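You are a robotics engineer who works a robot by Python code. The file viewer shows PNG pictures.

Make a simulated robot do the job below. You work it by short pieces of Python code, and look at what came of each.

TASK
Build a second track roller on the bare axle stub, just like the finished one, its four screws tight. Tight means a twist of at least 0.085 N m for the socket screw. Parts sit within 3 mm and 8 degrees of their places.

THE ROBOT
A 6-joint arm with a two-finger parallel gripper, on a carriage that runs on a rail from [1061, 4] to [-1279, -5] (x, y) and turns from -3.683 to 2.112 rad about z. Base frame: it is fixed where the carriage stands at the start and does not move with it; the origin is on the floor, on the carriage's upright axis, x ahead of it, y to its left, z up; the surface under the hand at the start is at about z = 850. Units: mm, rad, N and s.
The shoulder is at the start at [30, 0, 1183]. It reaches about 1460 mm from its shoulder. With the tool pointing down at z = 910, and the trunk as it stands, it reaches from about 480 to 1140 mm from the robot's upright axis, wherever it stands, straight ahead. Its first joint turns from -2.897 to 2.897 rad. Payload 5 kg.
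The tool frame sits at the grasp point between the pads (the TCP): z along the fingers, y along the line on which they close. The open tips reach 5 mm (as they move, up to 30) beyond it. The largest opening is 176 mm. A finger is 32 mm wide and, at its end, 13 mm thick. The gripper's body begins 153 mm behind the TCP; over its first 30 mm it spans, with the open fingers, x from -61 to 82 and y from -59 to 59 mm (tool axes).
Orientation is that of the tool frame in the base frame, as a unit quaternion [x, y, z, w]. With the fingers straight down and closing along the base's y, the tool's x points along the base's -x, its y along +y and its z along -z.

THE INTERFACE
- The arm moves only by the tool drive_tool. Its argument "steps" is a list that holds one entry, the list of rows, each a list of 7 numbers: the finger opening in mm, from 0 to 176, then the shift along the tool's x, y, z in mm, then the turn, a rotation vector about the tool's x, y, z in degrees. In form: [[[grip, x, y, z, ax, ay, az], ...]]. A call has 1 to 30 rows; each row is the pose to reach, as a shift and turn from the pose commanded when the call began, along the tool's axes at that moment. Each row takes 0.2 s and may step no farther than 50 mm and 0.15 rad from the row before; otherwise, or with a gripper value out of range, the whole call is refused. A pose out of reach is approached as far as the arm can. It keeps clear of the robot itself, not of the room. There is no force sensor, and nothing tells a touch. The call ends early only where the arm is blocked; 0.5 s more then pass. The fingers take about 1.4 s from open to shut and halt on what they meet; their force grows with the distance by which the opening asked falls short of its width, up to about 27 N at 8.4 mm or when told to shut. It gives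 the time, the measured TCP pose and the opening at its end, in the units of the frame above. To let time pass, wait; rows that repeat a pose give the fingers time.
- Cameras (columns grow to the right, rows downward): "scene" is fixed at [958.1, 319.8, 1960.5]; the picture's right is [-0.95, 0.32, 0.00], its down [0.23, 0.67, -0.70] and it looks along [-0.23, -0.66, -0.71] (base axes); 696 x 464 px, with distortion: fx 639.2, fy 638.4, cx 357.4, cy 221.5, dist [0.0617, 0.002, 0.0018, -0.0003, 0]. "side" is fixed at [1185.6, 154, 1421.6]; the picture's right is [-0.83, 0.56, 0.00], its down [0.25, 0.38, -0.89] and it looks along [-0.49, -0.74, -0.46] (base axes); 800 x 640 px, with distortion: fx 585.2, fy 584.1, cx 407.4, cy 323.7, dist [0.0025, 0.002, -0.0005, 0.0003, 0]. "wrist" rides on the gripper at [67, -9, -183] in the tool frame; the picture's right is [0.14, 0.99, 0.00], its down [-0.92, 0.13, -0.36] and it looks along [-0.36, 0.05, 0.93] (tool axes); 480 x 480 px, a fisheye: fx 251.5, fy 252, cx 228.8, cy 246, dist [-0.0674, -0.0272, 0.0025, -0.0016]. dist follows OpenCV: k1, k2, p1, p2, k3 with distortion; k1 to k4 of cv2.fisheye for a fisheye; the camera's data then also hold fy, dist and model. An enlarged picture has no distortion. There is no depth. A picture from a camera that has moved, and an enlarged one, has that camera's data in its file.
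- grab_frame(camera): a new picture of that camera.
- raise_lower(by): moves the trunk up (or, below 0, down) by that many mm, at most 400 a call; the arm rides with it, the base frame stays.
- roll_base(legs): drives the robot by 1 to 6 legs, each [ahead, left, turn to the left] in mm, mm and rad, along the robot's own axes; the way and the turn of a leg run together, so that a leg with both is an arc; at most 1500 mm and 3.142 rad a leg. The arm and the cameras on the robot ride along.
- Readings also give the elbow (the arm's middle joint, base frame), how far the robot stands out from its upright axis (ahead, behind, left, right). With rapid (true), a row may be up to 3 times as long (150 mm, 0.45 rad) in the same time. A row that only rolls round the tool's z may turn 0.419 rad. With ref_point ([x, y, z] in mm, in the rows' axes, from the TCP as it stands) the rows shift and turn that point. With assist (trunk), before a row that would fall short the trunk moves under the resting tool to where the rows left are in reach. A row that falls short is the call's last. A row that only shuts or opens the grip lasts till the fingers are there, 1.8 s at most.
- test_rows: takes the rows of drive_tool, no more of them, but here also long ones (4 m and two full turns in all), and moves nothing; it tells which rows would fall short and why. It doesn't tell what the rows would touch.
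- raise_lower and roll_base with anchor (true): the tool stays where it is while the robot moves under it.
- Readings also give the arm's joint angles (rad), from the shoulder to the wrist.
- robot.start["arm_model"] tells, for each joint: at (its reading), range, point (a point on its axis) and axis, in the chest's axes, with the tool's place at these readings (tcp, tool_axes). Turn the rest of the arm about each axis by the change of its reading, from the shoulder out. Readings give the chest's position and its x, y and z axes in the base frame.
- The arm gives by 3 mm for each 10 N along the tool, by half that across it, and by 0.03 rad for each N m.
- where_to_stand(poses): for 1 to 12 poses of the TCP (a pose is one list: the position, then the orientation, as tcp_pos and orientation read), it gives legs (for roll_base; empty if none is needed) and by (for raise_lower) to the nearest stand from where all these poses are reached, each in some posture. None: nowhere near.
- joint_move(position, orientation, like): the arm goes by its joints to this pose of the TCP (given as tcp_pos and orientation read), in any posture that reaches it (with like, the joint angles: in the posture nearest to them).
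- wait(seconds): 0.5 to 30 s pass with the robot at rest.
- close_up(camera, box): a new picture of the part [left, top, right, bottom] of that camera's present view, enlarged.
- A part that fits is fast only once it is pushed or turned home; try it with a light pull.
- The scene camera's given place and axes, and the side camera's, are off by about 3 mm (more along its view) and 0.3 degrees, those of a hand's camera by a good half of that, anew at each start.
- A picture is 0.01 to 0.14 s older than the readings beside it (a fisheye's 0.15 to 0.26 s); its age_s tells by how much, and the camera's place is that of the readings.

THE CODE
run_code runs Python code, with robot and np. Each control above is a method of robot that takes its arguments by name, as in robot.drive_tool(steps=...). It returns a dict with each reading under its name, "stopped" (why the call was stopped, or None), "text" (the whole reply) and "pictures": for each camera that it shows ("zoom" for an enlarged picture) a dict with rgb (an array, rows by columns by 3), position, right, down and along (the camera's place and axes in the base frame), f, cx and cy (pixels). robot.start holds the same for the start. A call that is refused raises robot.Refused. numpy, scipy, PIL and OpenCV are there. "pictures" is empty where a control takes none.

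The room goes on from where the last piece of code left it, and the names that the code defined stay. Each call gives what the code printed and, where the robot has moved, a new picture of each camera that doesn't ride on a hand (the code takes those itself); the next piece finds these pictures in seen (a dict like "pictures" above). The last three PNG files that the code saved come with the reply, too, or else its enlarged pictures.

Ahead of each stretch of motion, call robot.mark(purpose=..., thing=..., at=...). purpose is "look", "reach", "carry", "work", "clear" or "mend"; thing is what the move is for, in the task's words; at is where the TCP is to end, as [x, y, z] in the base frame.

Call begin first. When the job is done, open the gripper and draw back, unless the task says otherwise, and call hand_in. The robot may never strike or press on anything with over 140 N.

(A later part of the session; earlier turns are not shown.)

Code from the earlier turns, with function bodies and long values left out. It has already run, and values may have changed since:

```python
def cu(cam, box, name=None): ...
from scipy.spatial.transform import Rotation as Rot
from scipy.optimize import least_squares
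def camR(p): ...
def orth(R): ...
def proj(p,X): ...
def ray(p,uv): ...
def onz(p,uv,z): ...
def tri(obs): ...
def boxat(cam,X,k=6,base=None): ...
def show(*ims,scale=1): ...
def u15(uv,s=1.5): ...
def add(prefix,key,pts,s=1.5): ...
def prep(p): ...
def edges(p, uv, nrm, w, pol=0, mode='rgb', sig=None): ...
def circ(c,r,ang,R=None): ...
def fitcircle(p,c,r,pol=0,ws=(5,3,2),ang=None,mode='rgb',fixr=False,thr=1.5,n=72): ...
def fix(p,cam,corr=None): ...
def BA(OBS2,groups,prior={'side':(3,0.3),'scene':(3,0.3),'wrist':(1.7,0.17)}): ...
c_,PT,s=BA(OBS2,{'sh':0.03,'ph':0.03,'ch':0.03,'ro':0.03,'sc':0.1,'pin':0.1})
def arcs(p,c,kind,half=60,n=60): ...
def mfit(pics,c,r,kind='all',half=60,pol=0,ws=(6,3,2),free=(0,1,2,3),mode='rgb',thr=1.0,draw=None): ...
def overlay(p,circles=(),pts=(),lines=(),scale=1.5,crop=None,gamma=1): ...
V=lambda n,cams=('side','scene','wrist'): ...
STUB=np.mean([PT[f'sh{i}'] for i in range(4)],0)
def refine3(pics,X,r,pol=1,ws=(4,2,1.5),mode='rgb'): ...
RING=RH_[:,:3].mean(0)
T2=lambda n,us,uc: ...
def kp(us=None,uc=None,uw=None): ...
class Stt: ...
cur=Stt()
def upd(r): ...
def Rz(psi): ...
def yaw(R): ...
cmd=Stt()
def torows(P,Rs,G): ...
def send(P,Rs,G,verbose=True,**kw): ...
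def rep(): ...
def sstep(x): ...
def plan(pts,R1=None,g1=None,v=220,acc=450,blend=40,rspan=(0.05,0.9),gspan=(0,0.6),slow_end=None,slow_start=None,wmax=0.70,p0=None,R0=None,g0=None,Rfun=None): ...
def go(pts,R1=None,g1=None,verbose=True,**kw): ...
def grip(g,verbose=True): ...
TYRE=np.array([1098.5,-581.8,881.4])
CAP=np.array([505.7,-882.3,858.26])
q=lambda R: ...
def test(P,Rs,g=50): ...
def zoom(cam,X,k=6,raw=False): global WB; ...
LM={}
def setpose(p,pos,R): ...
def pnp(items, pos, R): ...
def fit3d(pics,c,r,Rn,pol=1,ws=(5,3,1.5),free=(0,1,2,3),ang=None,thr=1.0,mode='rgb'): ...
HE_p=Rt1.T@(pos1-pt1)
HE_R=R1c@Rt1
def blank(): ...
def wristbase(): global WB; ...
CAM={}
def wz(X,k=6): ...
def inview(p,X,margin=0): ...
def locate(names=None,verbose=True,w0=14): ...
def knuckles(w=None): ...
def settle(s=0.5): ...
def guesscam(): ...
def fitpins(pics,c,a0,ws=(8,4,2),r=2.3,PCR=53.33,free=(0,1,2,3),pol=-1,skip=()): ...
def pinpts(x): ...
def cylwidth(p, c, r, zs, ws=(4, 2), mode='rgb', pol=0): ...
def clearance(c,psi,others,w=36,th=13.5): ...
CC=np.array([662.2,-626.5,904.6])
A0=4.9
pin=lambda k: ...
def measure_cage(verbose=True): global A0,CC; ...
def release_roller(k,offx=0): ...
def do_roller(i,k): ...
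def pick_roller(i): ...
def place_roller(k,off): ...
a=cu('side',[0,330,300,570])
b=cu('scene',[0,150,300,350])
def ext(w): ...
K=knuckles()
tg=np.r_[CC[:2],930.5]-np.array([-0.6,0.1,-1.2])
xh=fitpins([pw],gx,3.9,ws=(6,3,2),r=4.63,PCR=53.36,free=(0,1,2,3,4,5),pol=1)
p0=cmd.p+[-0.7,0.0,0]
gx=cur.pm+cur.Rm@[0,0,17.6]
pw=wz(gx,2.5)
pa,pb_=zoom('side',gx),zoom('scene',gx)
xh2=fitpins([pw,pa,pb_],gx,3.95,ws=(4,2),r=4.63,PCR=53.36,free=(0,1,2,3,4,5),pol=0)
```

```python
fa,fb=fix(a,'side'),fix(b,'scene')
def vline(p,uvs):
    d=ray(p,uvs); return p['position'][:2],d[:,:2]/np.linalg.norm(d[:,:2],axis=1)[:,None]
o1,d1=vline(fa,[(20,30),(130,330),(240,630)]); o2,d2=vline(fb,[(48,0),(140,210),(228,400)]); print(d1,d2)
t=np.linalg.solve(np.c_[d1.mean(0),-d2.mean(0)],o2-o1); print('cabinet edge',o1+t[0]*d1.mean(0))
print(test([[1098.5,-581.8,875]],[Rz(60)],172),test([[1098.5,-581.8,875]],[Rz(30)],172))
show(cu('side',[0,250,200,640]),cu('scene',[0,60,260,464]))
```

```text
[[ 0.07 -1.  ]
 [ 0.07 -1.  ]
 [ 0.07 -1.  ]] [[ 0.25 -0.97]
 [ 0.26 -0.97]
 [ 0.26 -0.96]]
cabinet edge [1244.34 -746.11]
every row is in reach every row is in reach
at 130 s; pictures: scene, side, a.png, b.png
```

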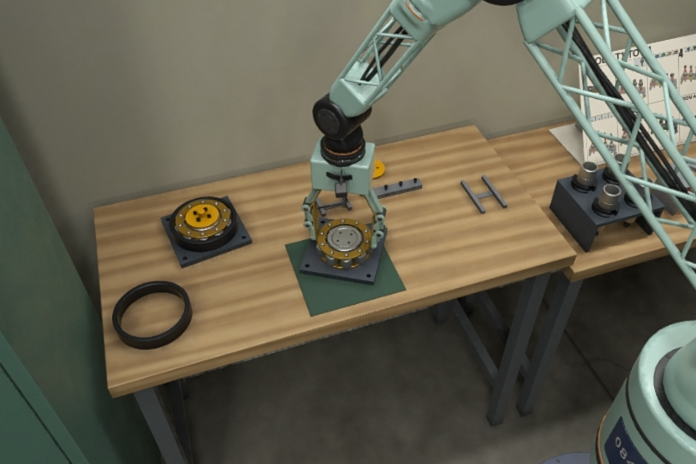

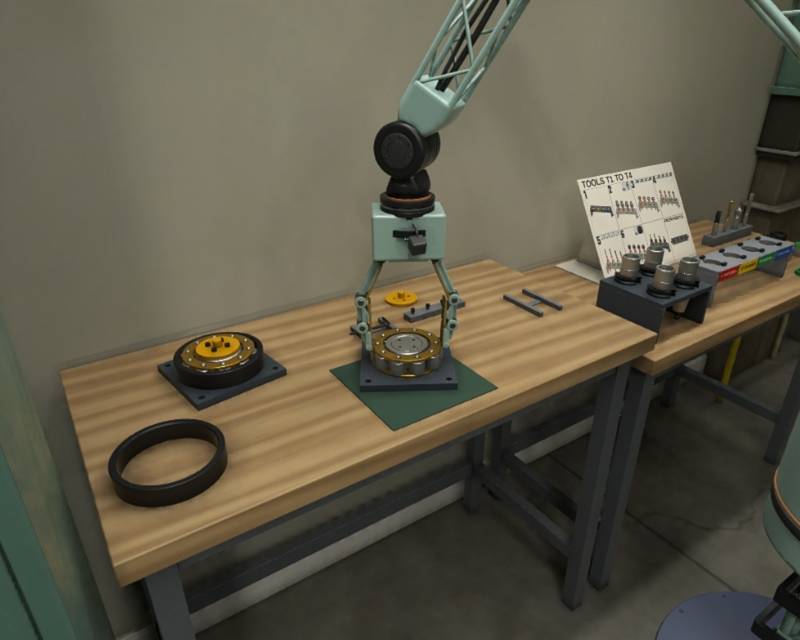

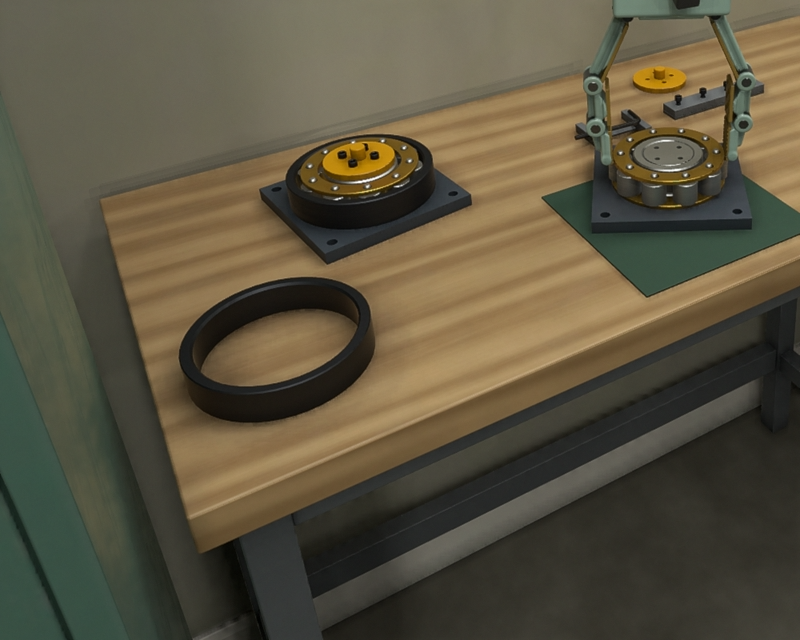

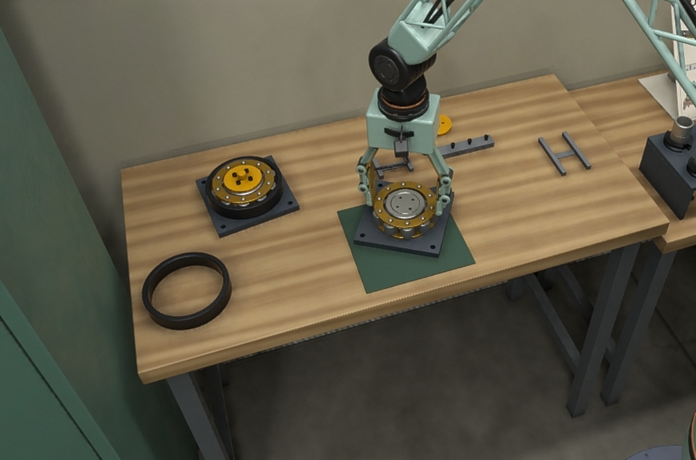

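```python
robot.mark(purpose='clear',thing='cage ring',at=[662,-626,945])
grip(136,False)
robot.mark(purpose='reach',thing='outer tyre',at=[1098.5,-581.8,872])
go([[cmd.p[0],cmd.p[1],952],[TYRE[0],TYRE[1],935],[TYRE[0],TYRE[1],872]],Rz(45),173,blend=[14,28],gspan=(0.05,1),rspan=(0.1,0.75),slow_end=(18,45)); settle()
K=knuckles(); mid=K.mean(0)-cur.R[:,0]*18.2; print('tool xy by knuckles',mid[:2],'tips z',K[[0,2],2].mean()-95.9)
pw=wz(TYRE,2); show(overlay(pw,[[*TYRE,77.5]],scale=1.3),zoom('side',TYRE+[0,0,20],4))
```

```text
t 135.1 tcp [1099.5 -582.   870.7] err [ 1.  -0.2 -1.3] rot err [-0.04  0.11  0.03] g 173.2 q [0.588, 1.176, 0.0, 0.899, -0.002, 1.068, 1.768]
[1186.17 -649.23  955.3 ] 0.34 tool [ 13.68 108.77 -84.31]
[1185.15 -648.19  905.25] 0.36 tool [ 13.79 107.35 -34.26]
[1035.3  -493.95  961.26] 0.38 tool [  16.89 -107.72  -90.1 ]
[1036.17 -494.92  911.31] 0.36 tool [  16.91 -106.38  -40.16]
tool xy by knuckles [1097.84 -584.45] tips z 862.3772431324072
at 136 s; pictures: scene, side, a.png, b.png
```

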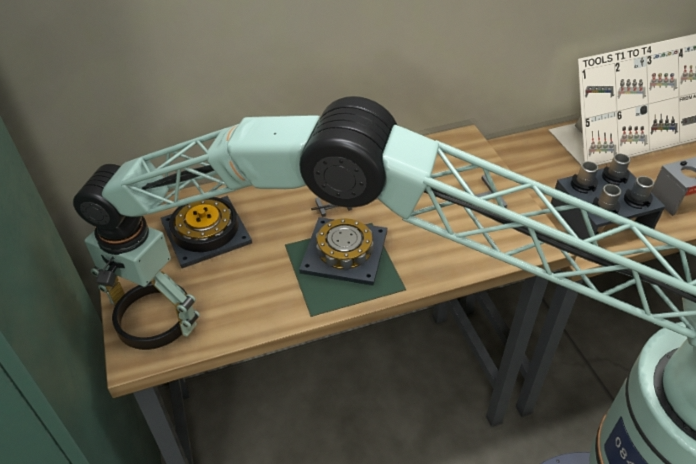

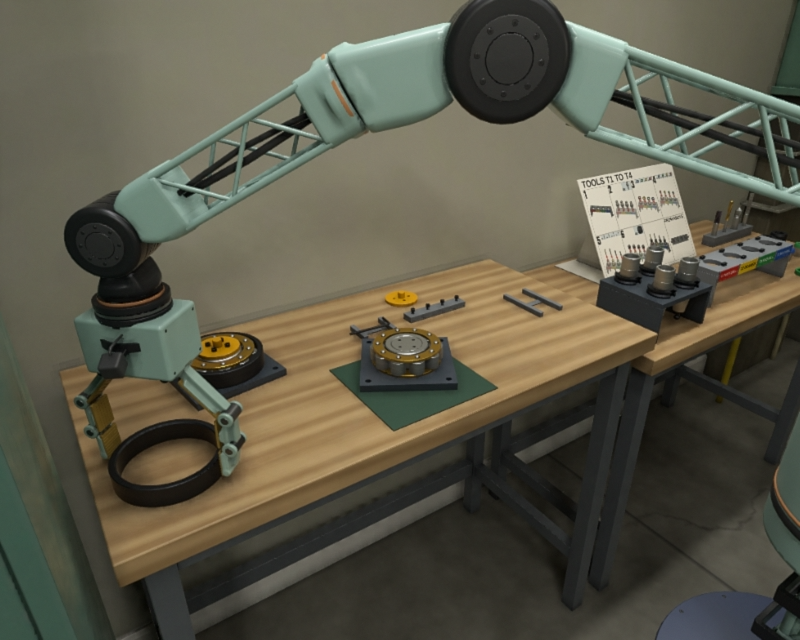

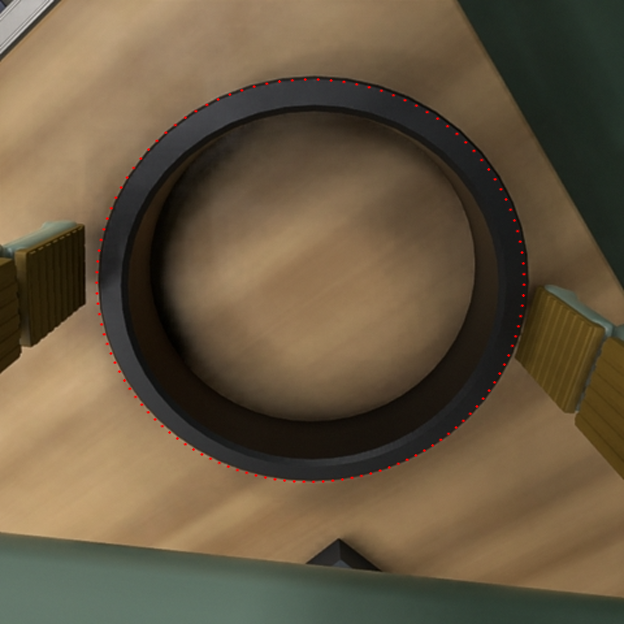

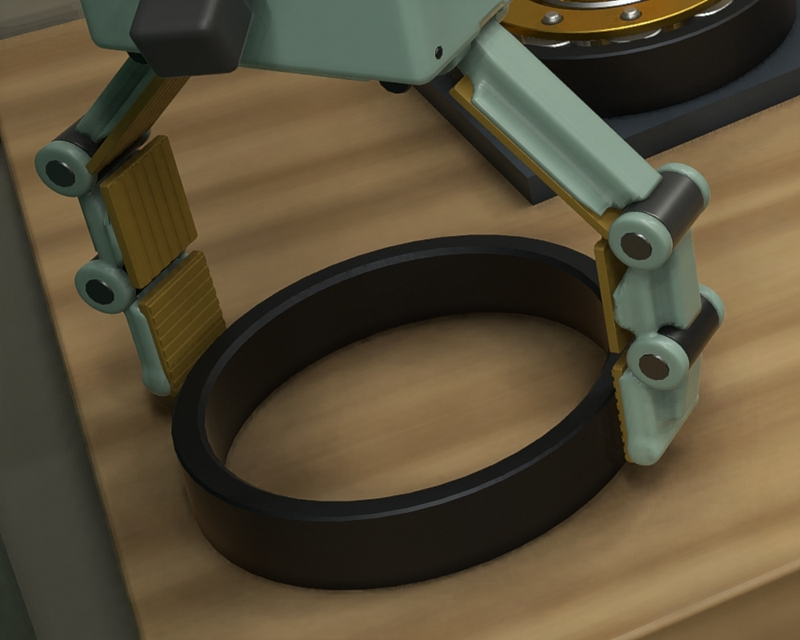

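```python
grip(143)
assert 152<cur.g<159
robot.mark(purpose='carry',thing='outer tyre',at=[662,-626,888.5])
tg=np.array([662.0+0.6,-626.0,926.0])
go([[cmd.p[0],cmd.p[1],955],[tg[0],tg[1],958],tg],Rz(60),v=180,acc=300,blend=[40,16],slow_start=(6,30),slow_end=(12,30)); settle()
locate(); gx=cur.pm+cur.Rm@[0,0,-10]; pw=wz(gx,2); pa,pb_=zoom('side',gx,5),zoom('scene',gx,5)
xt=mfit([pa,pb_],gx,77.4,'far',60,pol=1,ws=(12,6,3,2)); print('fixed',xt)
xt2=mfit([pw],xt[0][:3],77.4,'all',pol=1,ws=(6,3,2),free=(0,1,3)); print('wrist',xt2)
print('ring',fitpins([pw],[661.9,-625.85,901.7],4.1,ws=(3,2),r=4.63,PCR=53.36,free=(0,1,3),pol=1))
show(overlay(pw,[xt2[0]],scale=2),pa)
```

```text
t 136.3 tcp [1098.3 -582.7  871.6] err [-0.2 -0.9 -0.4] rot err [-0.36 -0.03  0.18] g 154.7 q [0.588, 1.173, 0.0, 0.906, -0.002, 1.061, 1.768]
t 141.0 tcp [ 663.7 -627.8  924.3] err [ 1.1 -1.8 -1.7] rot err [0.1  0.06 0.  ] g 154.4 q [0.962, 0.747, 0.0, 1.824, 0.002, 0.574, 1.131]
locate ['sh0', 'sh1', 'sh2', 'ph2', 'sh3', 'ph3'] res px 0.36000000000000004 tcp [ 662.97 -626.14  924.22] minus reading [-0.73  1.76 -0.48] tilt z [-0.03 -0.02] yaw 60.25 rot vs read [ 0.29 -0.22  0.01]
fixed (array([ 663.4 , -624.7 ,  934.87,   77.41]), 0.15, 109)
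wrist (array([ 663.51, -624.9 ,  934.87,   77.25]), 0.3, 119)
ring (array([ 661.78, -625.81,  901.7 ,    4.12,    0.  ,    0.  ]), 0.18, 188)
at 142 s; pictures: scene, side, a.png, b.png
```

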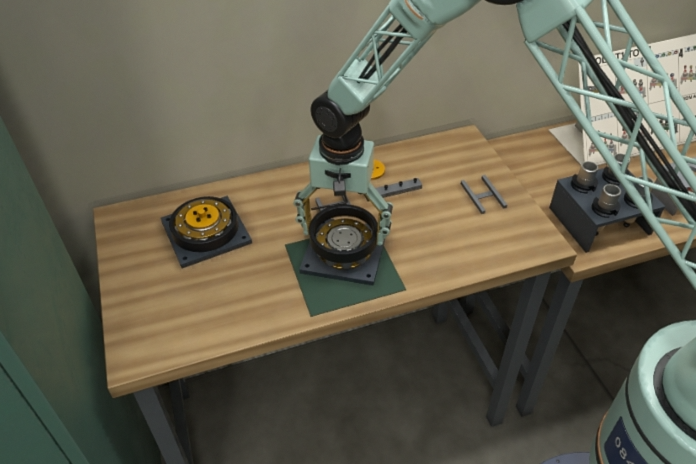

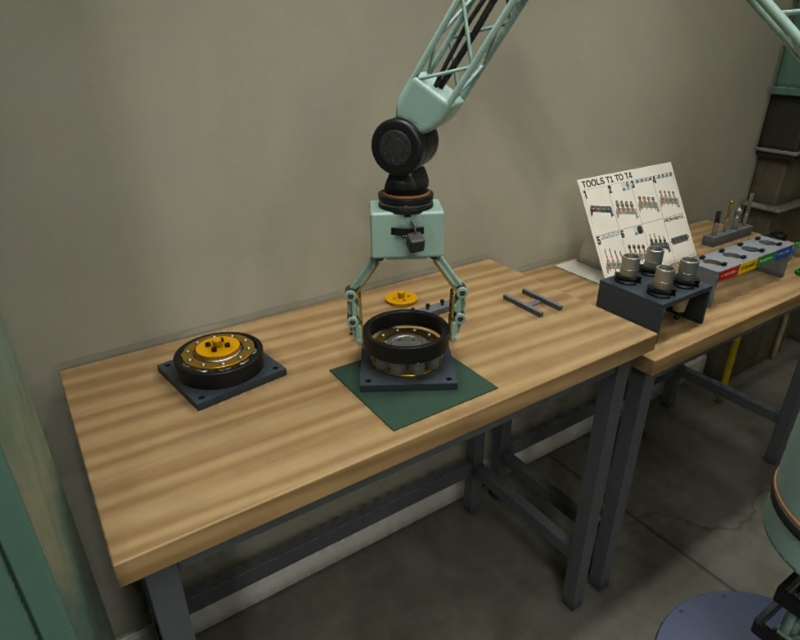

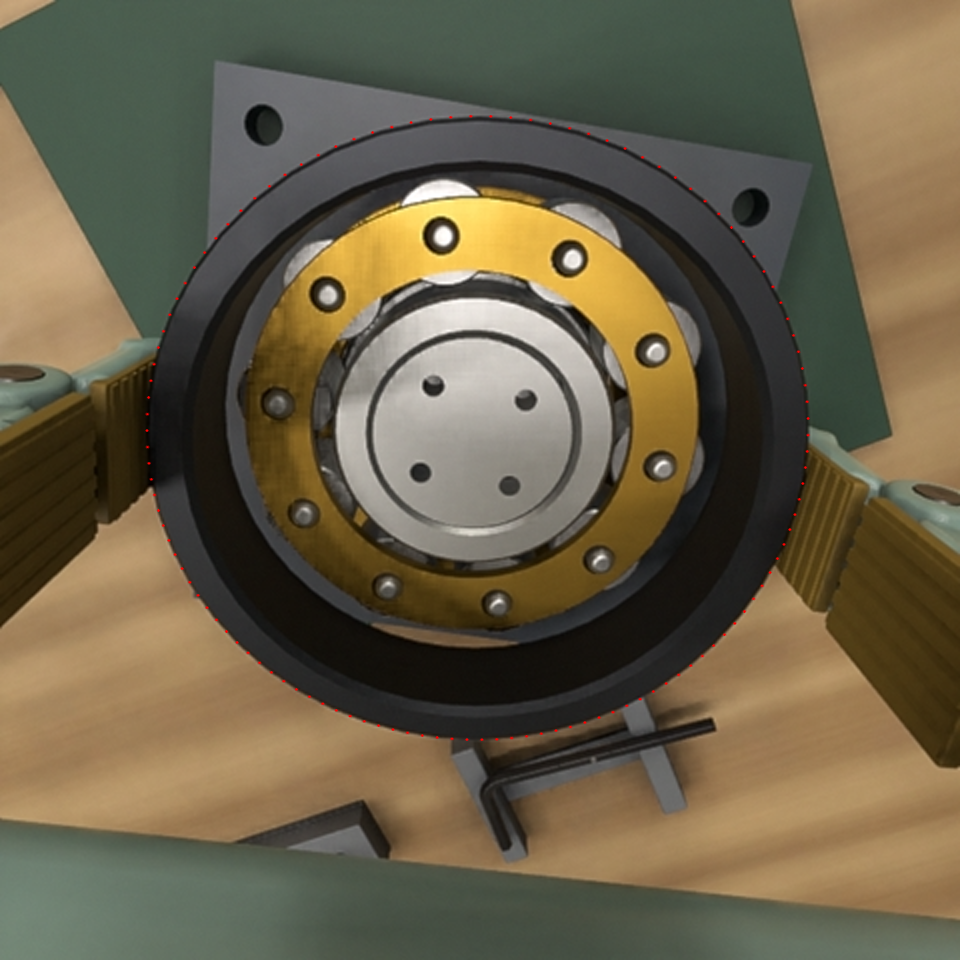

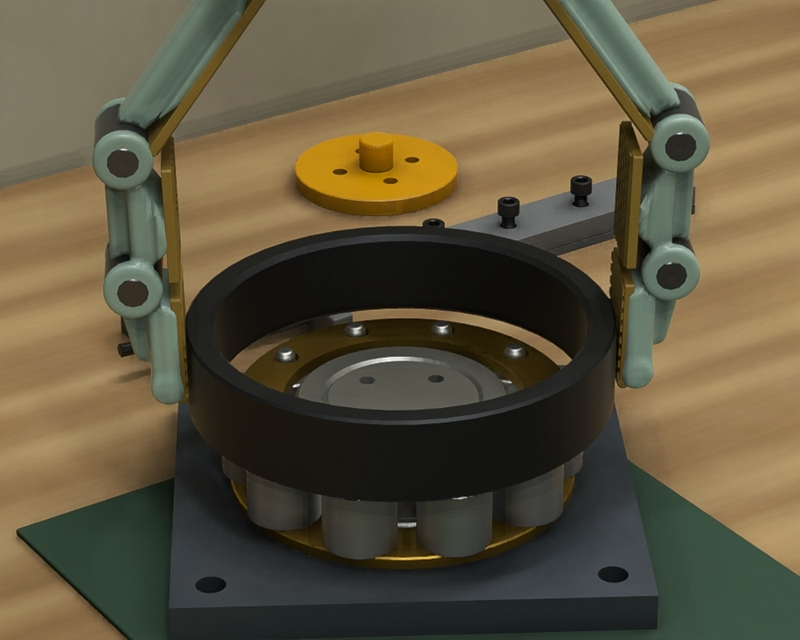

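```python
p0=cmd.p+[-1.1,-1.0,0]
go([p0+[0,0,-3],p0+[0,0,-13]],v=14,blend=2); 
go([p0+[0,0,-37]],v=35,slow_end=(5,15)) if abs(cur.p[2]-cmd.p[2])<3.5 else None
settle()
locate(); gx=cur.pm+cur.Rm@[0,0,-10]; pw=wz(gx,2); pa,pb_=zoom('side',gx,5),zoom('scene',gx,5)
xt=mfit([pa,pb_],gx,77.4,'far',60,pol=0,ws=(8,3,2)); print('fixed',xt)
xt2=mfit([pw],xt[0][:3],77.4,'all',pol=1,ws=(6,3,2),free=(0,1,3)); print('wrist',xt2)
show(overlay(pw,[xt2[0]],scale=1.5),overlay(pa,[[*xt2[0][:2],898.6,77.4]]))
```

```text
t 143.0 tcp [ 661.1 -628.9  912.2] err [-0.4 -1.9 -0.8] rot err [ 0.06 -0.1   0.  ] g 154.4 q [0.965, 0.763, 0.0, 1.827, 0.003, 0.555, 1.126]
t 144.3 tcp [ 661.4 -627.7  889.3] err [-0.1 -0.7  0.3] rot err [0. 0. 0.] g 154.4 q [0.965, 0.791, 0.0, 1.833, 0.002, 0.518, 1.129]
locate ['sh0', 'sh1', 'sh2', 'ph2', 'sh3', 'ph3'] res px 0.34 tcp [ 660.99 -626.86  888.71] minus reading [-0.31  0.94 -0.49] tilt z [-0.04 -0.16] yaw 60.21 rot vs read [ 0.3  -0.09  0.11]
fixed (array([ 661.54, -626.04,  899.22,   77.18]), 0.11, 117)
wrist (array([ 661.52, -625.74,  899.22,   77.37]), 0.23, 116)
at 145 s; pictures: scene, side, a.png, b.png
```

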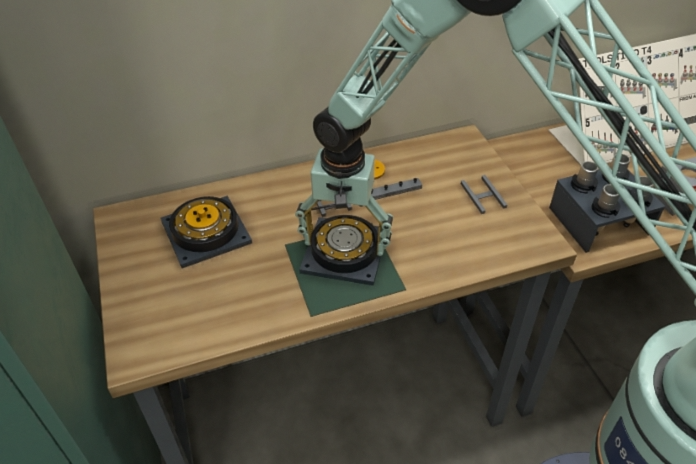

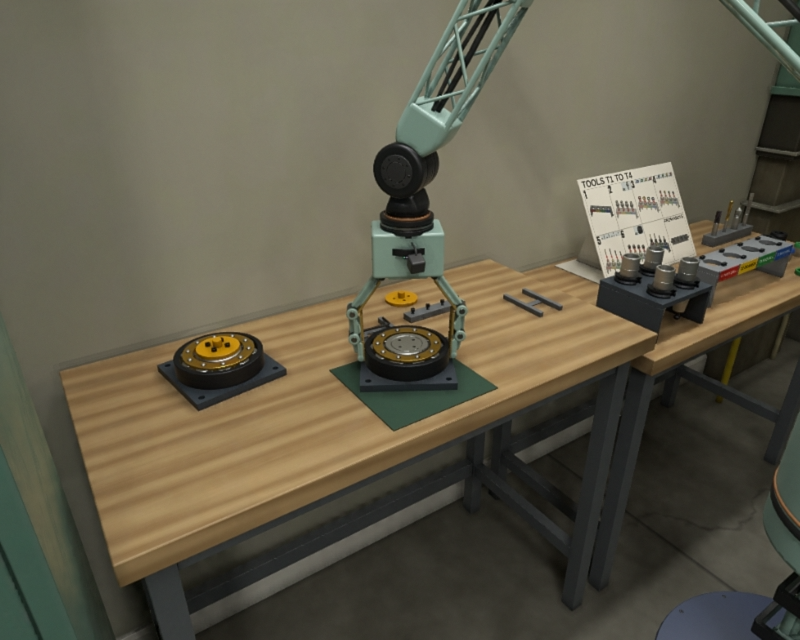

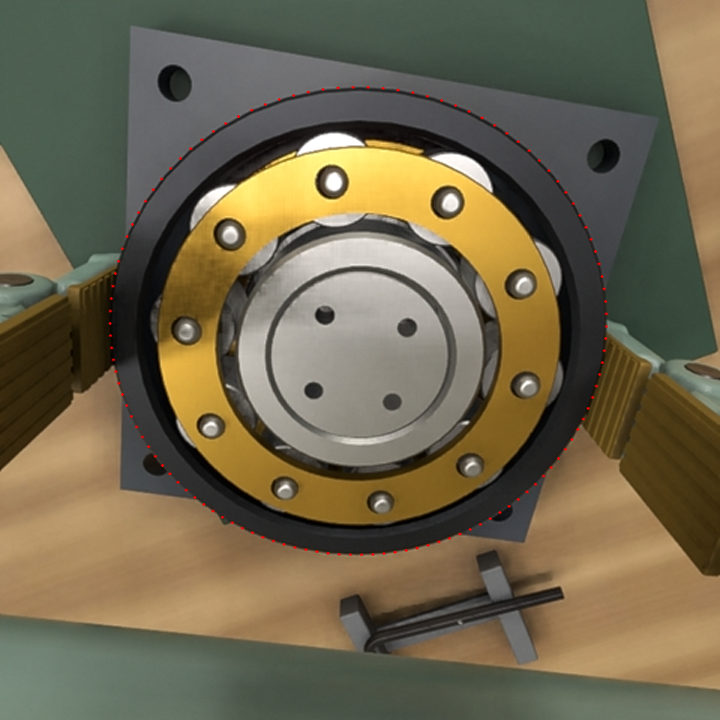

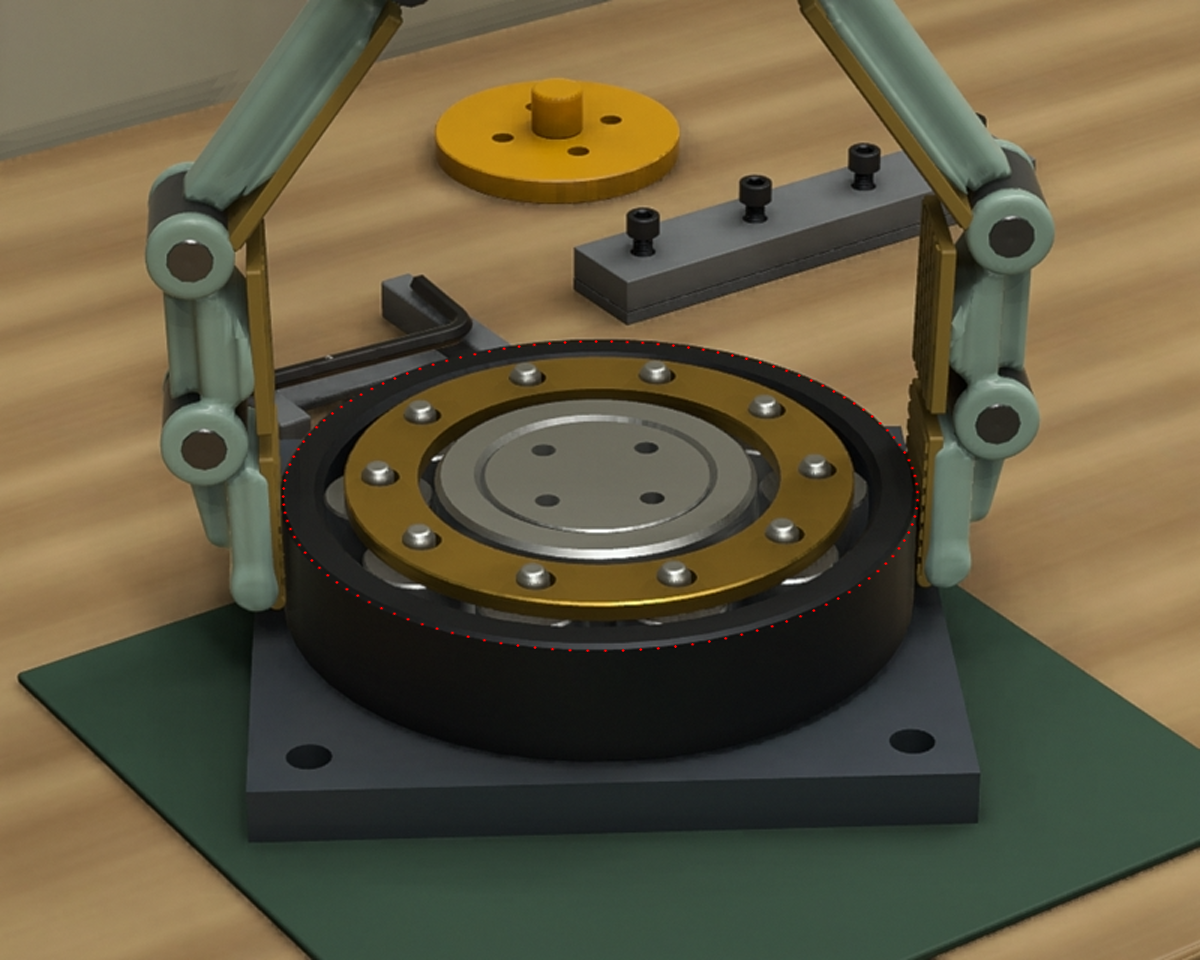

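```python
robot.mark(purpose='clear',thing='outer tyre',at=[661.5,-627,945])
grip(168,False)
robot.mark(purpose='reach',thing='cap',at=[505.7,-882.3,889.5])
go([[cmd.p[0],cmd.p[1],962],[CAP[0],CAP[1],945],[CAP[0],CAP[1],889.8]],Rz(70),28,blend=[22,30],gspan=(0.17,1),rspan=(0.15,0.75),slow_end=(14,45)); settle()
locate(); print('cap in tool',cur.Rm.T@(CAP-cur.pm),'tips',cur.pm[2]-ext(16))
show(wz(CAP,4),zoom('side',CAP+[0,0,20]))
```

```text
t 149.2 tcp [ 505.4 -884.6  888.2] err [-0.3 -2.3 -1.6] rot err [-0.04  0.25  0.21] g 28.1 q [1.264, 0.965, 0.0, 1.374, -0.003, 0.805, 0.654]
locate ['ch1'] res px 0.0 tcp [ 505.12 -882.55  889.88] minus reading [-0.48  2.05  1.18] tilt z [-0.24  0.11] yaw 70.33 rot vs read [0.   0.01 0.  ]
cap in tool [ 0.42  0.61 31.62] tips 861.594887031049
at 150 s; pictures: scene, side, a.png, b.png
```

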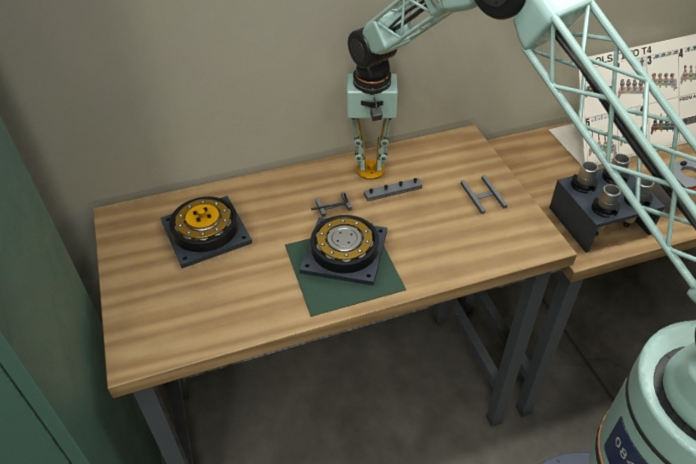

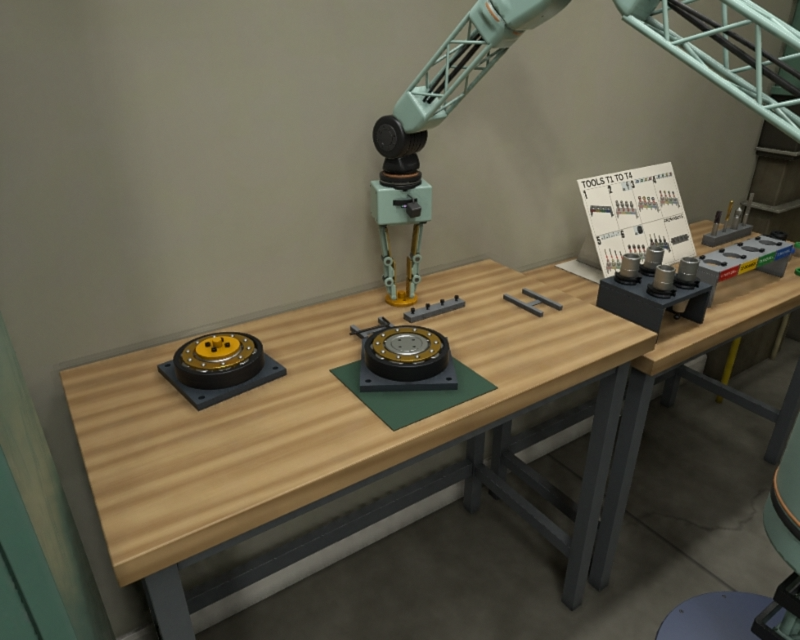

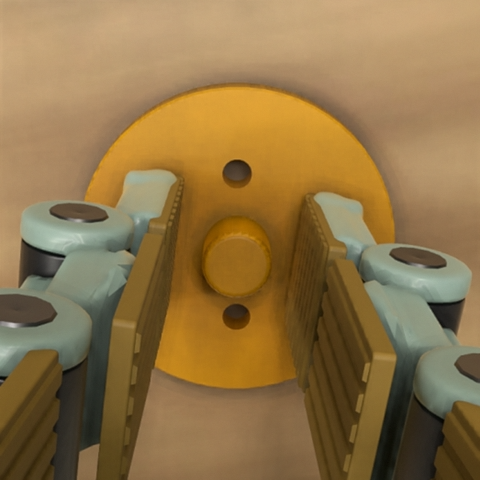

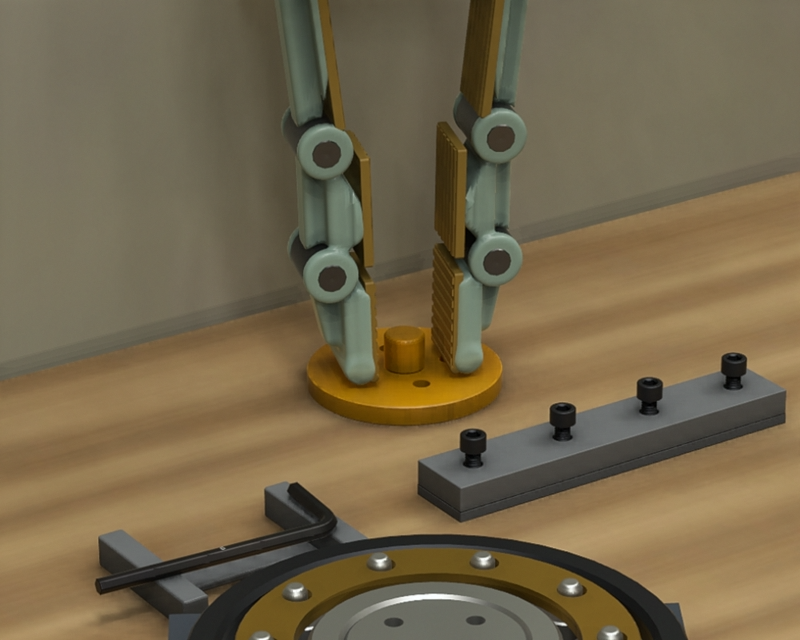

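```python
grip(4); assert 12<cur.g<18
for i in range(3): LM.pop(f'ch{i}',None)
SHA=np.degrees(np.arctan2(*(PT['sh3']-STUB)[1::-1])); print('stub hole angle',SHA)
psi=70+SHA+12.05
robot.mark(purpose='carry',thing='cap',at=[661.8,-626.6,941.3])
tg=np.r_[STUB[:2],944.0]-Rz(psi)[:,0]*0.4+[0.4,0,0]
go([[cmd.p[0],cmd.p[1],962],[tg[0],tg[1],964],tg],Rz(psi),v=200,blend=[35,12],slow_start=(5,40),slow_end=(8,20)); settle()
def fitcap(pics,c,a0,ws=(6,3,2),free=(0,1,2,3),holes=(0,1,2,3),rim=True):
    x=np.array([*c,a0],float); free=list(free); ang=np.linspace(0,2*np.pi,40,endpoint=False)
    def pts(x,dr=0,da=0):
        return np.concatenate([circ(x[:3]+[17.96*np.cos(np.radians(x[3]+90*k)),17.96*np.sin(np.radians(x[3]+90*k)),0],3.37+dr,ang+da) for k in holes])
    for w in ws:
        D=[]
        for p in pics:
            uv=proj(p,pts(x)); t=proj(p,pts(x,0,1e-3))-uv; o=proj(p,pts(x,0.01))-uv
            nr=np.stack([t[:,1],-t[:,0]],1); nr/=np.linalg.norm(nr,axis=1)[:,None]; nr*=np.sign((nr*o).sum(1))[:,None]
            off,stg=edges(p,uv,nr,w,1); ok=stg>4; D.append((p,ok,uv+nr*off[:,None],nr))
        def f(y):
            z=x.copy(); z[free]=y; P=pts(z)
            return np.concatenate([((proj(p,P)-tg)*nr).sum(1)[ok] for p,ok,tg,nr in D])
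        s=least_squares(f,x[free],loss='cauchy',f_scale=0.3); x[free]=s.x
    return x,round(float(np.median(np.abs(s.fun))),2),len(s.fun)
def capmeas():
    locate([n for n in LM if n.startswith('ph')]); gx=cur.pm+cur.Rm@[0.4,0,31.3]; pw=wz(gx,5); pa,pb_=zoom('side',gx),zoom('scene',gx)
    x1=fitcap([pw],gx,SHA,holes=(1,3),free=(0,1,3)); x2=fitcap([pw,pa,pb_],x1[0][:3],x1[0][3],holes=(1,),ws=(3,2),free=(0,1,2))
    x1=fitcap([pw],x2[0][:3],x1[0][3],holes=(1,3),free=(0,1,3),ws=(4,2))
    print('cap wrist',x1,'3 views',x2,'off',x1[0][:2]-STUB[:2],'da',x1[0][3]-SHA)
    return x1[0],pw,pa
xc,pw,pa=capmeas()
show(overlay(pw,[[*PT[f'sh{i}'],2.96] for i in range(4)],scale=2),pa)
```

```text
t 150.4 tcp [ 505.5 -884.6  888.6] err [-0.2 -2.3 -1.2] rot err [-0.04  0.25  0.21] g 15.8 q [1.264, 0.963, 0.0, 1.375, -0.003, 0.803, 0.654]
stub hole angle 13.895250002418848
t 154.0 tcp [ 662.3 -628.   942.8] err [ 0.05 -0.97 -1.2 ] rot err [ 0.09 -0.08  0.05] g 15.8 q [0.963, 0.723, 0.0, 1.82, 0.003, 0.599, 0.499]
locate ['ph1', 'ph2', 'ph3'] res px 0.04000000000000001 tcp [ 662.79 -626.99  943.66] minus reading [0.49 1.01 0.66] tilt z [0.03 0.21] yaw 96.18 rot vs read [ 0.01 -0.08  0.02]
cap wrist (array([ 662.13, -626.32,  913.49,   11.39]), 0.2, 37) 3 views (array([ 662.42, -625.97,  913.49,   12.97]), 0.15, 117) off [0.32 0.31] da -2.50412803474355
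at 154 s; pictures: scene, side, a.png, b.png
```

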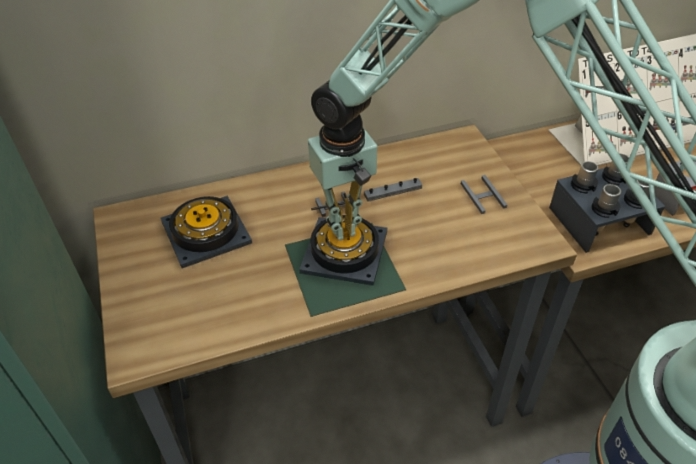

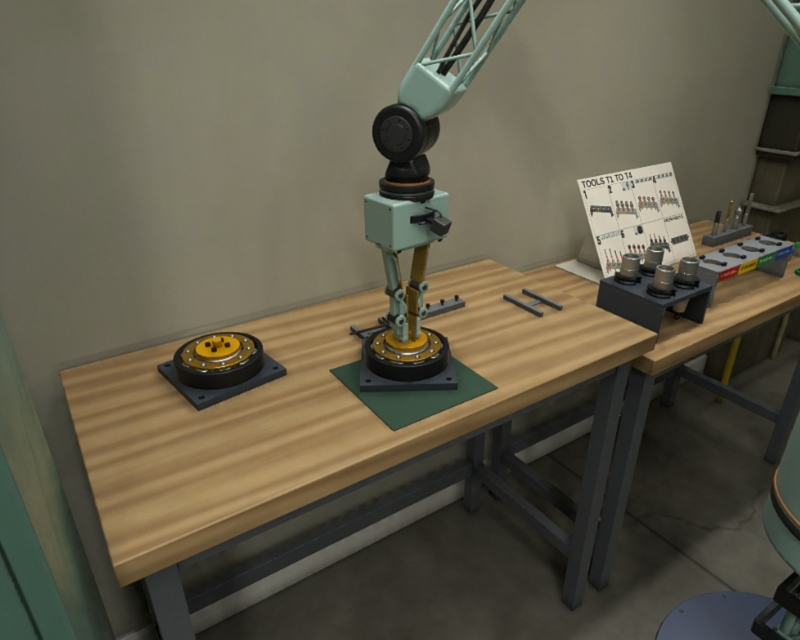

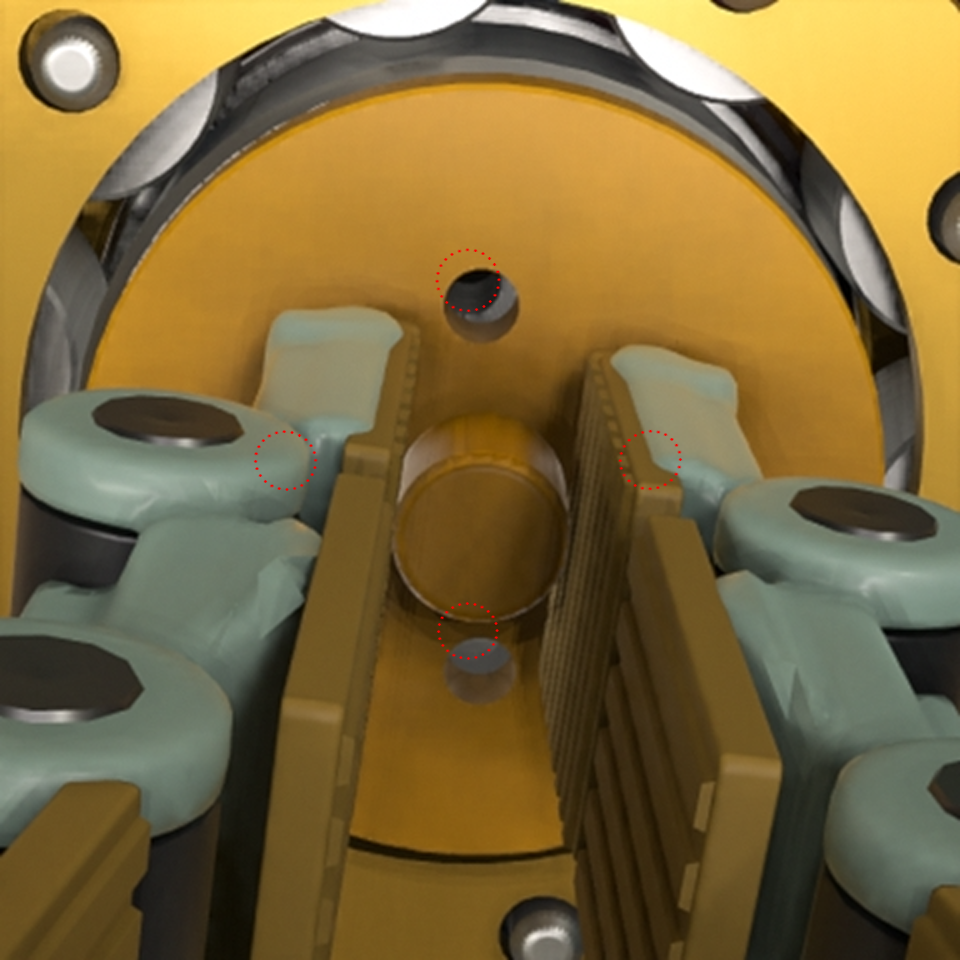

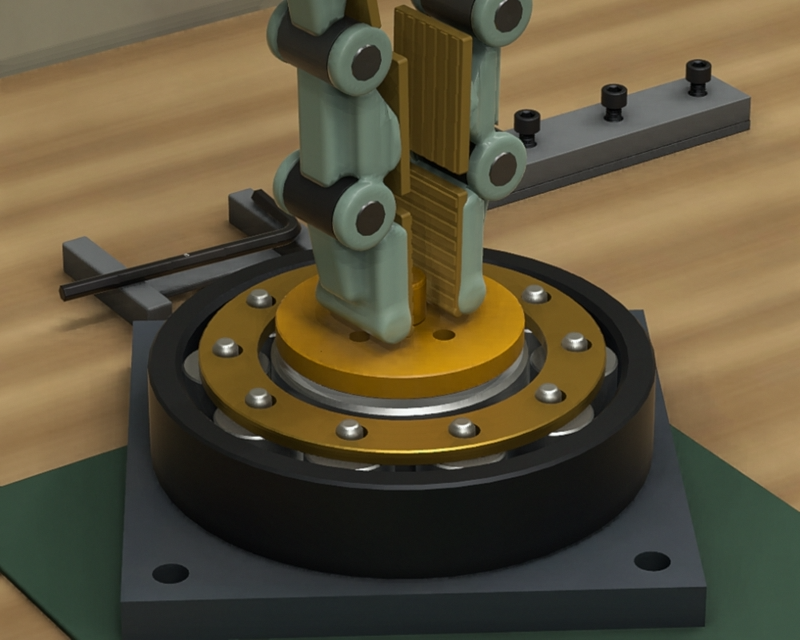

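```python
def locate(names=None,verbose=True,w0=14,prior=0.004):
    CAM.pop(cur.t,None); pos,Rc=guesscam(); wb=setpose(wristbase(),pos,Rc); pics={}
    for n in (names or LM):
        if inview(wb,LM[n][0]): pics[n]=wz(LM[n][0])
    pos0,Rc0=pos.copy(),Rc.copy()
    for ws in ((w0,6,3,2),(4,2)):
        items=[];nm=[]
        for n,p in pics.items():
            X,r_,pol=LM[n]; p=setpose(p,pos,Rc); f=fitcircle(p,X,r_,pol,ws=ws)
            if f and f['rms']<0.2 and abs(f['r']-r_)<0.25 and f['n']>55: items.append((p,X,f['uv'])); nm.append(n)
        if len(items)<1: print('no landmarks'); return None
        def f_(x):
            R2=Rot.from_rotvec(x[3:]).as_matrix()@Rc0
            return np.r_[np.concatenate([(proj(setpose(p,pos0+x[:3],R2),X)[0]-uv)/0.2 for p,X,uv in items]),x[:3]/2.0,x[3:]/prior]
        s=least_squares(f_,np.zeros(6),loss='soft_l1',x_scale=[1,1,1,.005,.005,.005])
        pos=pos0+s.x[:3]; Rc=Rot.from_rotvec(s.x[3:]).as_matrix()@Rc0
    CAM[cur.t]=(pos,Rc); Rt=Rc.T@HE_R; pt=pos-Rt@HE_p
    cur.pm,cur.Rm=pt,Rt; cur.nlm=len(items)
    TRUE.append((cur.t,cmd.p.copy(),cmd.R.copy(),cur.p.copy(),pt,Rt,list(cur.q),len(items)))
    if verbose: print('locate',nm,'res %.2f'%(np.abs(s.fun[:-6]).max()*0.2),'tcp',pt,'minus cmd',pt-cmd.p,'tilt',np.degrees(Rt[:2,2]),'yaw %.2f'%yaw(Rt),'rot vs read',np.degrees(s.x[3:]))
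    return pt,Rt
TRUE=[]
for i in range(4): LM.pop(f'sh{i}',None)
def capholes(pw,z,c,a,ks=(1,3)):
    o=[]
    for k in ks:
        X=np.r_[c[:2]+17.96*np.array([np.cos(np.radians(a+90*k)),np.sin(np.radians(a+90*k))]),z]
        f=fitcircle(pw,X,3.37,pol=1,mode='yel',ws=(8,4,2)); o.append(f)
    return o
def capmeas():
    locate([n for n in LM if n.startswith('ph')]); gx=cur.pm+cur.Rm@[0.4,0,CAPZ]; pw=wz(gx,5)
    f1,f3=capholes(pw,gx[2],gx,SHA); c=(f1['c']+f3['c'])/2; d=f1['c']-f3['c']; a=np.degrees(np.arctan2(d[1],d[0]))-90
    print('holes',f1['r'].round(2),f1['rms'].round(2) if hasattr(f1['rms'],'round') else round(f1['rms'],2),f3['r'].round(2),round(f3['rms'],2),'spacing %.2f'%np.linalg.norm(d),'centre',c,'off',c[:2]-STUB[:2],'da %.2f'%(a-SHA))
    return c,a,pw
CAPZ=31.3
c,a,pw=capmeas()
pa,pb_=zoom('side',c),zoom('scene',c)
print(mfit([pa,pb_],c,37.5,'all',ws=(6,3,2),mode='rgb',free=(0,1,2,3)))
X=np.r_[c[:2]+17.96*np.array([np.cos(np.radians(a+90)),np.sin(np.radians(a+90))]),c[2]]
print(X,mfit([pa,pb_],X,3.37,pol=1,ws=(4,2)),mfit([pa,pb_,pw],X,3.37,pol=1,ws=(4,2)))
blank()
```

```text
locate ['ph1', 'ph2', 'ph3'] res 0.02 tcp [ 662.77 -626.97  943.66] minus cmd [ 0.52  0.06 -0.34] tilt [0.04 0.2 ] yaw 96.18 rot vs read [ 0.02 -0.09  0.02]
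holes 3.43 0.09 3.48 0.11 spacing 36.01 centre [ 662.94 -626.46  912.36] off [1.13 0.18] da -0.24
(array([ 662.7 , -625.63,  913.16,   37.83]), 0.17, 224)
[ 658.7  -609.    912.36] (array([ 658.43, -608.31,  913.58,    3.37]), 0.05, 240) (array([ 658.57, -608.7 ,  913.44,    3.42]), 0.31, 360)
at 154 s; pictures: none, as the robot has not moved
```

```python
CAPZ=30.45
go([cmd.p+[-0.9,-0.3,-2.6]],Rz(psi+0.25),v=8,rspan=(0,1),verbose=False); settle(); rep()
c,a,pw=capmeas()
show(overlay(pw,[[*PT[f'sh{i}'],2.96] for i in range(4)],scale=1.5))
```

```text
t 155.6 tcp [ 661.8 -627.5  940.7] err [ 0.45 -0.17 -0.7 ] rot err [ 0.09 -0.08 -0.2 ] g 15.8 q [0.965, 0.726, 0.0, 1.822, 0.003, 0.593, 0.497]
locate ['ph1', 'ph2', 'ph3'] res 0.09 tcp [ 661.46 -627.69  940.37] minus cmd [ 0.11 -0.36 -1.03] tilt [0.04 0.12] yaw 96.18 rot vs read [ 0.11 -0.13  0.05]
holes 3.41 0.08 3.46 0.07 spacing 35.91 centre [ 661.53 -627.    909.92] off [-0.27 -0.36] da -0.19
at 156 s; pictures: scene, side, a.png
```

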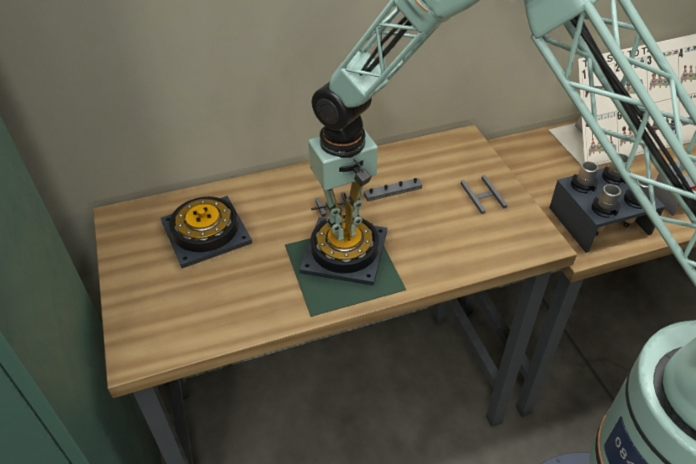

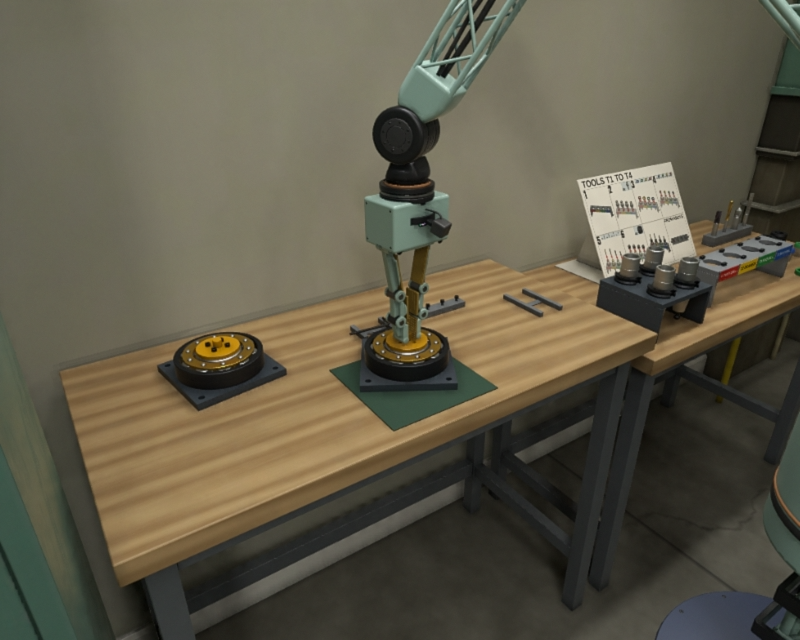

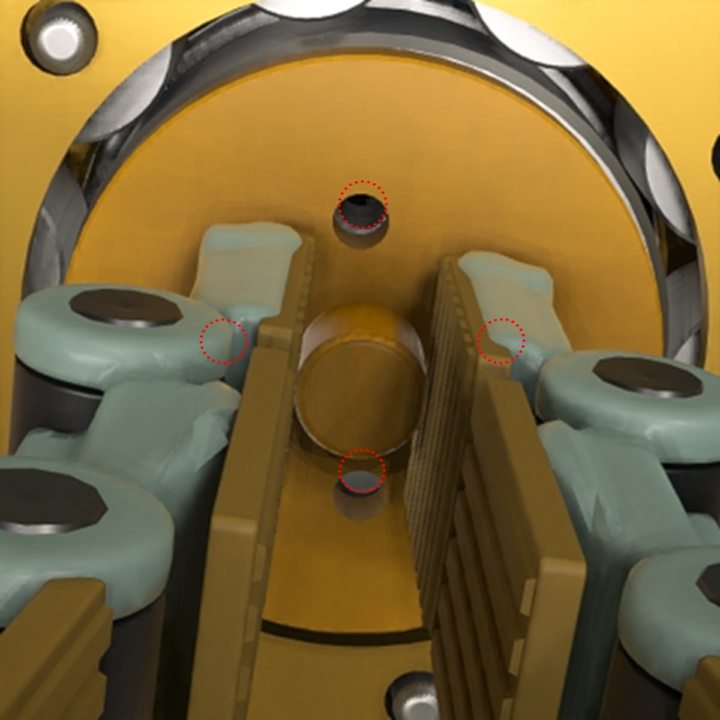

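```python
robot.mark(purpose='clear',thing='cap',at=[661.4,-627.3,965])
grip(24,False)
SC=[np.array([PT[f'sc{i}'][0],PT[f'sc{i}'][1],876.1]) for i in range(4)]
SOFF=9.5
tg=SC[0]-Rz(90)[:,0]*SOFF; tg[2]=871+27.6
robot.mark(purpose='reach',thing='socket screw',at=[float(a) for a in tg])
go([[cmd.p[0],cmd.p[1],972],[tg[0],tg[1],955],tg+[0.3,0,0.8]],Rz(90),19,blend=[14,25],gspan=(0.1,1),slow_end=(12,35)); settle()
locate(); K=knuckles()
print('screw in tool',cur.Rm.T@(SC[0]-cur.pm),'tips',K[[0,2],2].mean()-95.9,cur.pm[2]-ext(cur.g))
pa,pb_=zoom('side',[*STUB[:2],910]),zoom('scene',[*STUB[:2],910]); pw=wz([*STUB[:2],910],6)
xc=fitcap([pa,pb_,pw],[661.5,-627,909.9],SHA,holes=(0,1,2),ws=(4,2),free=(0,1,2,3)); print('cap',xc,xc[0][:2]-STUB[:2])
show(overlay(wz(SC[0],6),[[*SC[0],5]],scale=2),pb_)
```

```text
t 159.5 tcp [ 539.3 -797.   899.2] err [-0.19 -1.56 -0.2 ] rot err [ 0.08 -0.08  0.  ] g 19.3 q [1.197, 0.869, 0.0, 1.588, 0.002, 0.684, 0.374]
locate ['ph0', 'ph1'] res 0.01 tcp [ 539.69 -795.73  898.36] minus cmd [ 0.19 -0.29 -1.04] tilt [-0.03  0.12] yaw 90.27 rot vs read [ 0.03 -0.01  0.06]
[ 568.17 -777.46  965.58] 0.19 tool [ 19.44  28.96 -66.2 ]
[ 567.05 -777.32  915.84] 0.15 tool [ 19.58  27.69 -16.46]
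[ 510.84 -777.15  965.68] 0.2 tool [ 19.75 -28.37 -66.46]
[ 512.02 -777.38  915.65] 0.21 tool [ 19.52 -27.33 -16.42]
screw in tool [ 9.75 -0.44 22.28] tips 869.7317521509991 869.7504121082762
cap (array([ 661.48, -626.8 ,  910.19,   14.22]), 0.08, 340) [-0.32 -0.17]
at 160 s; pictures: scene, side, a.png, b.png
```

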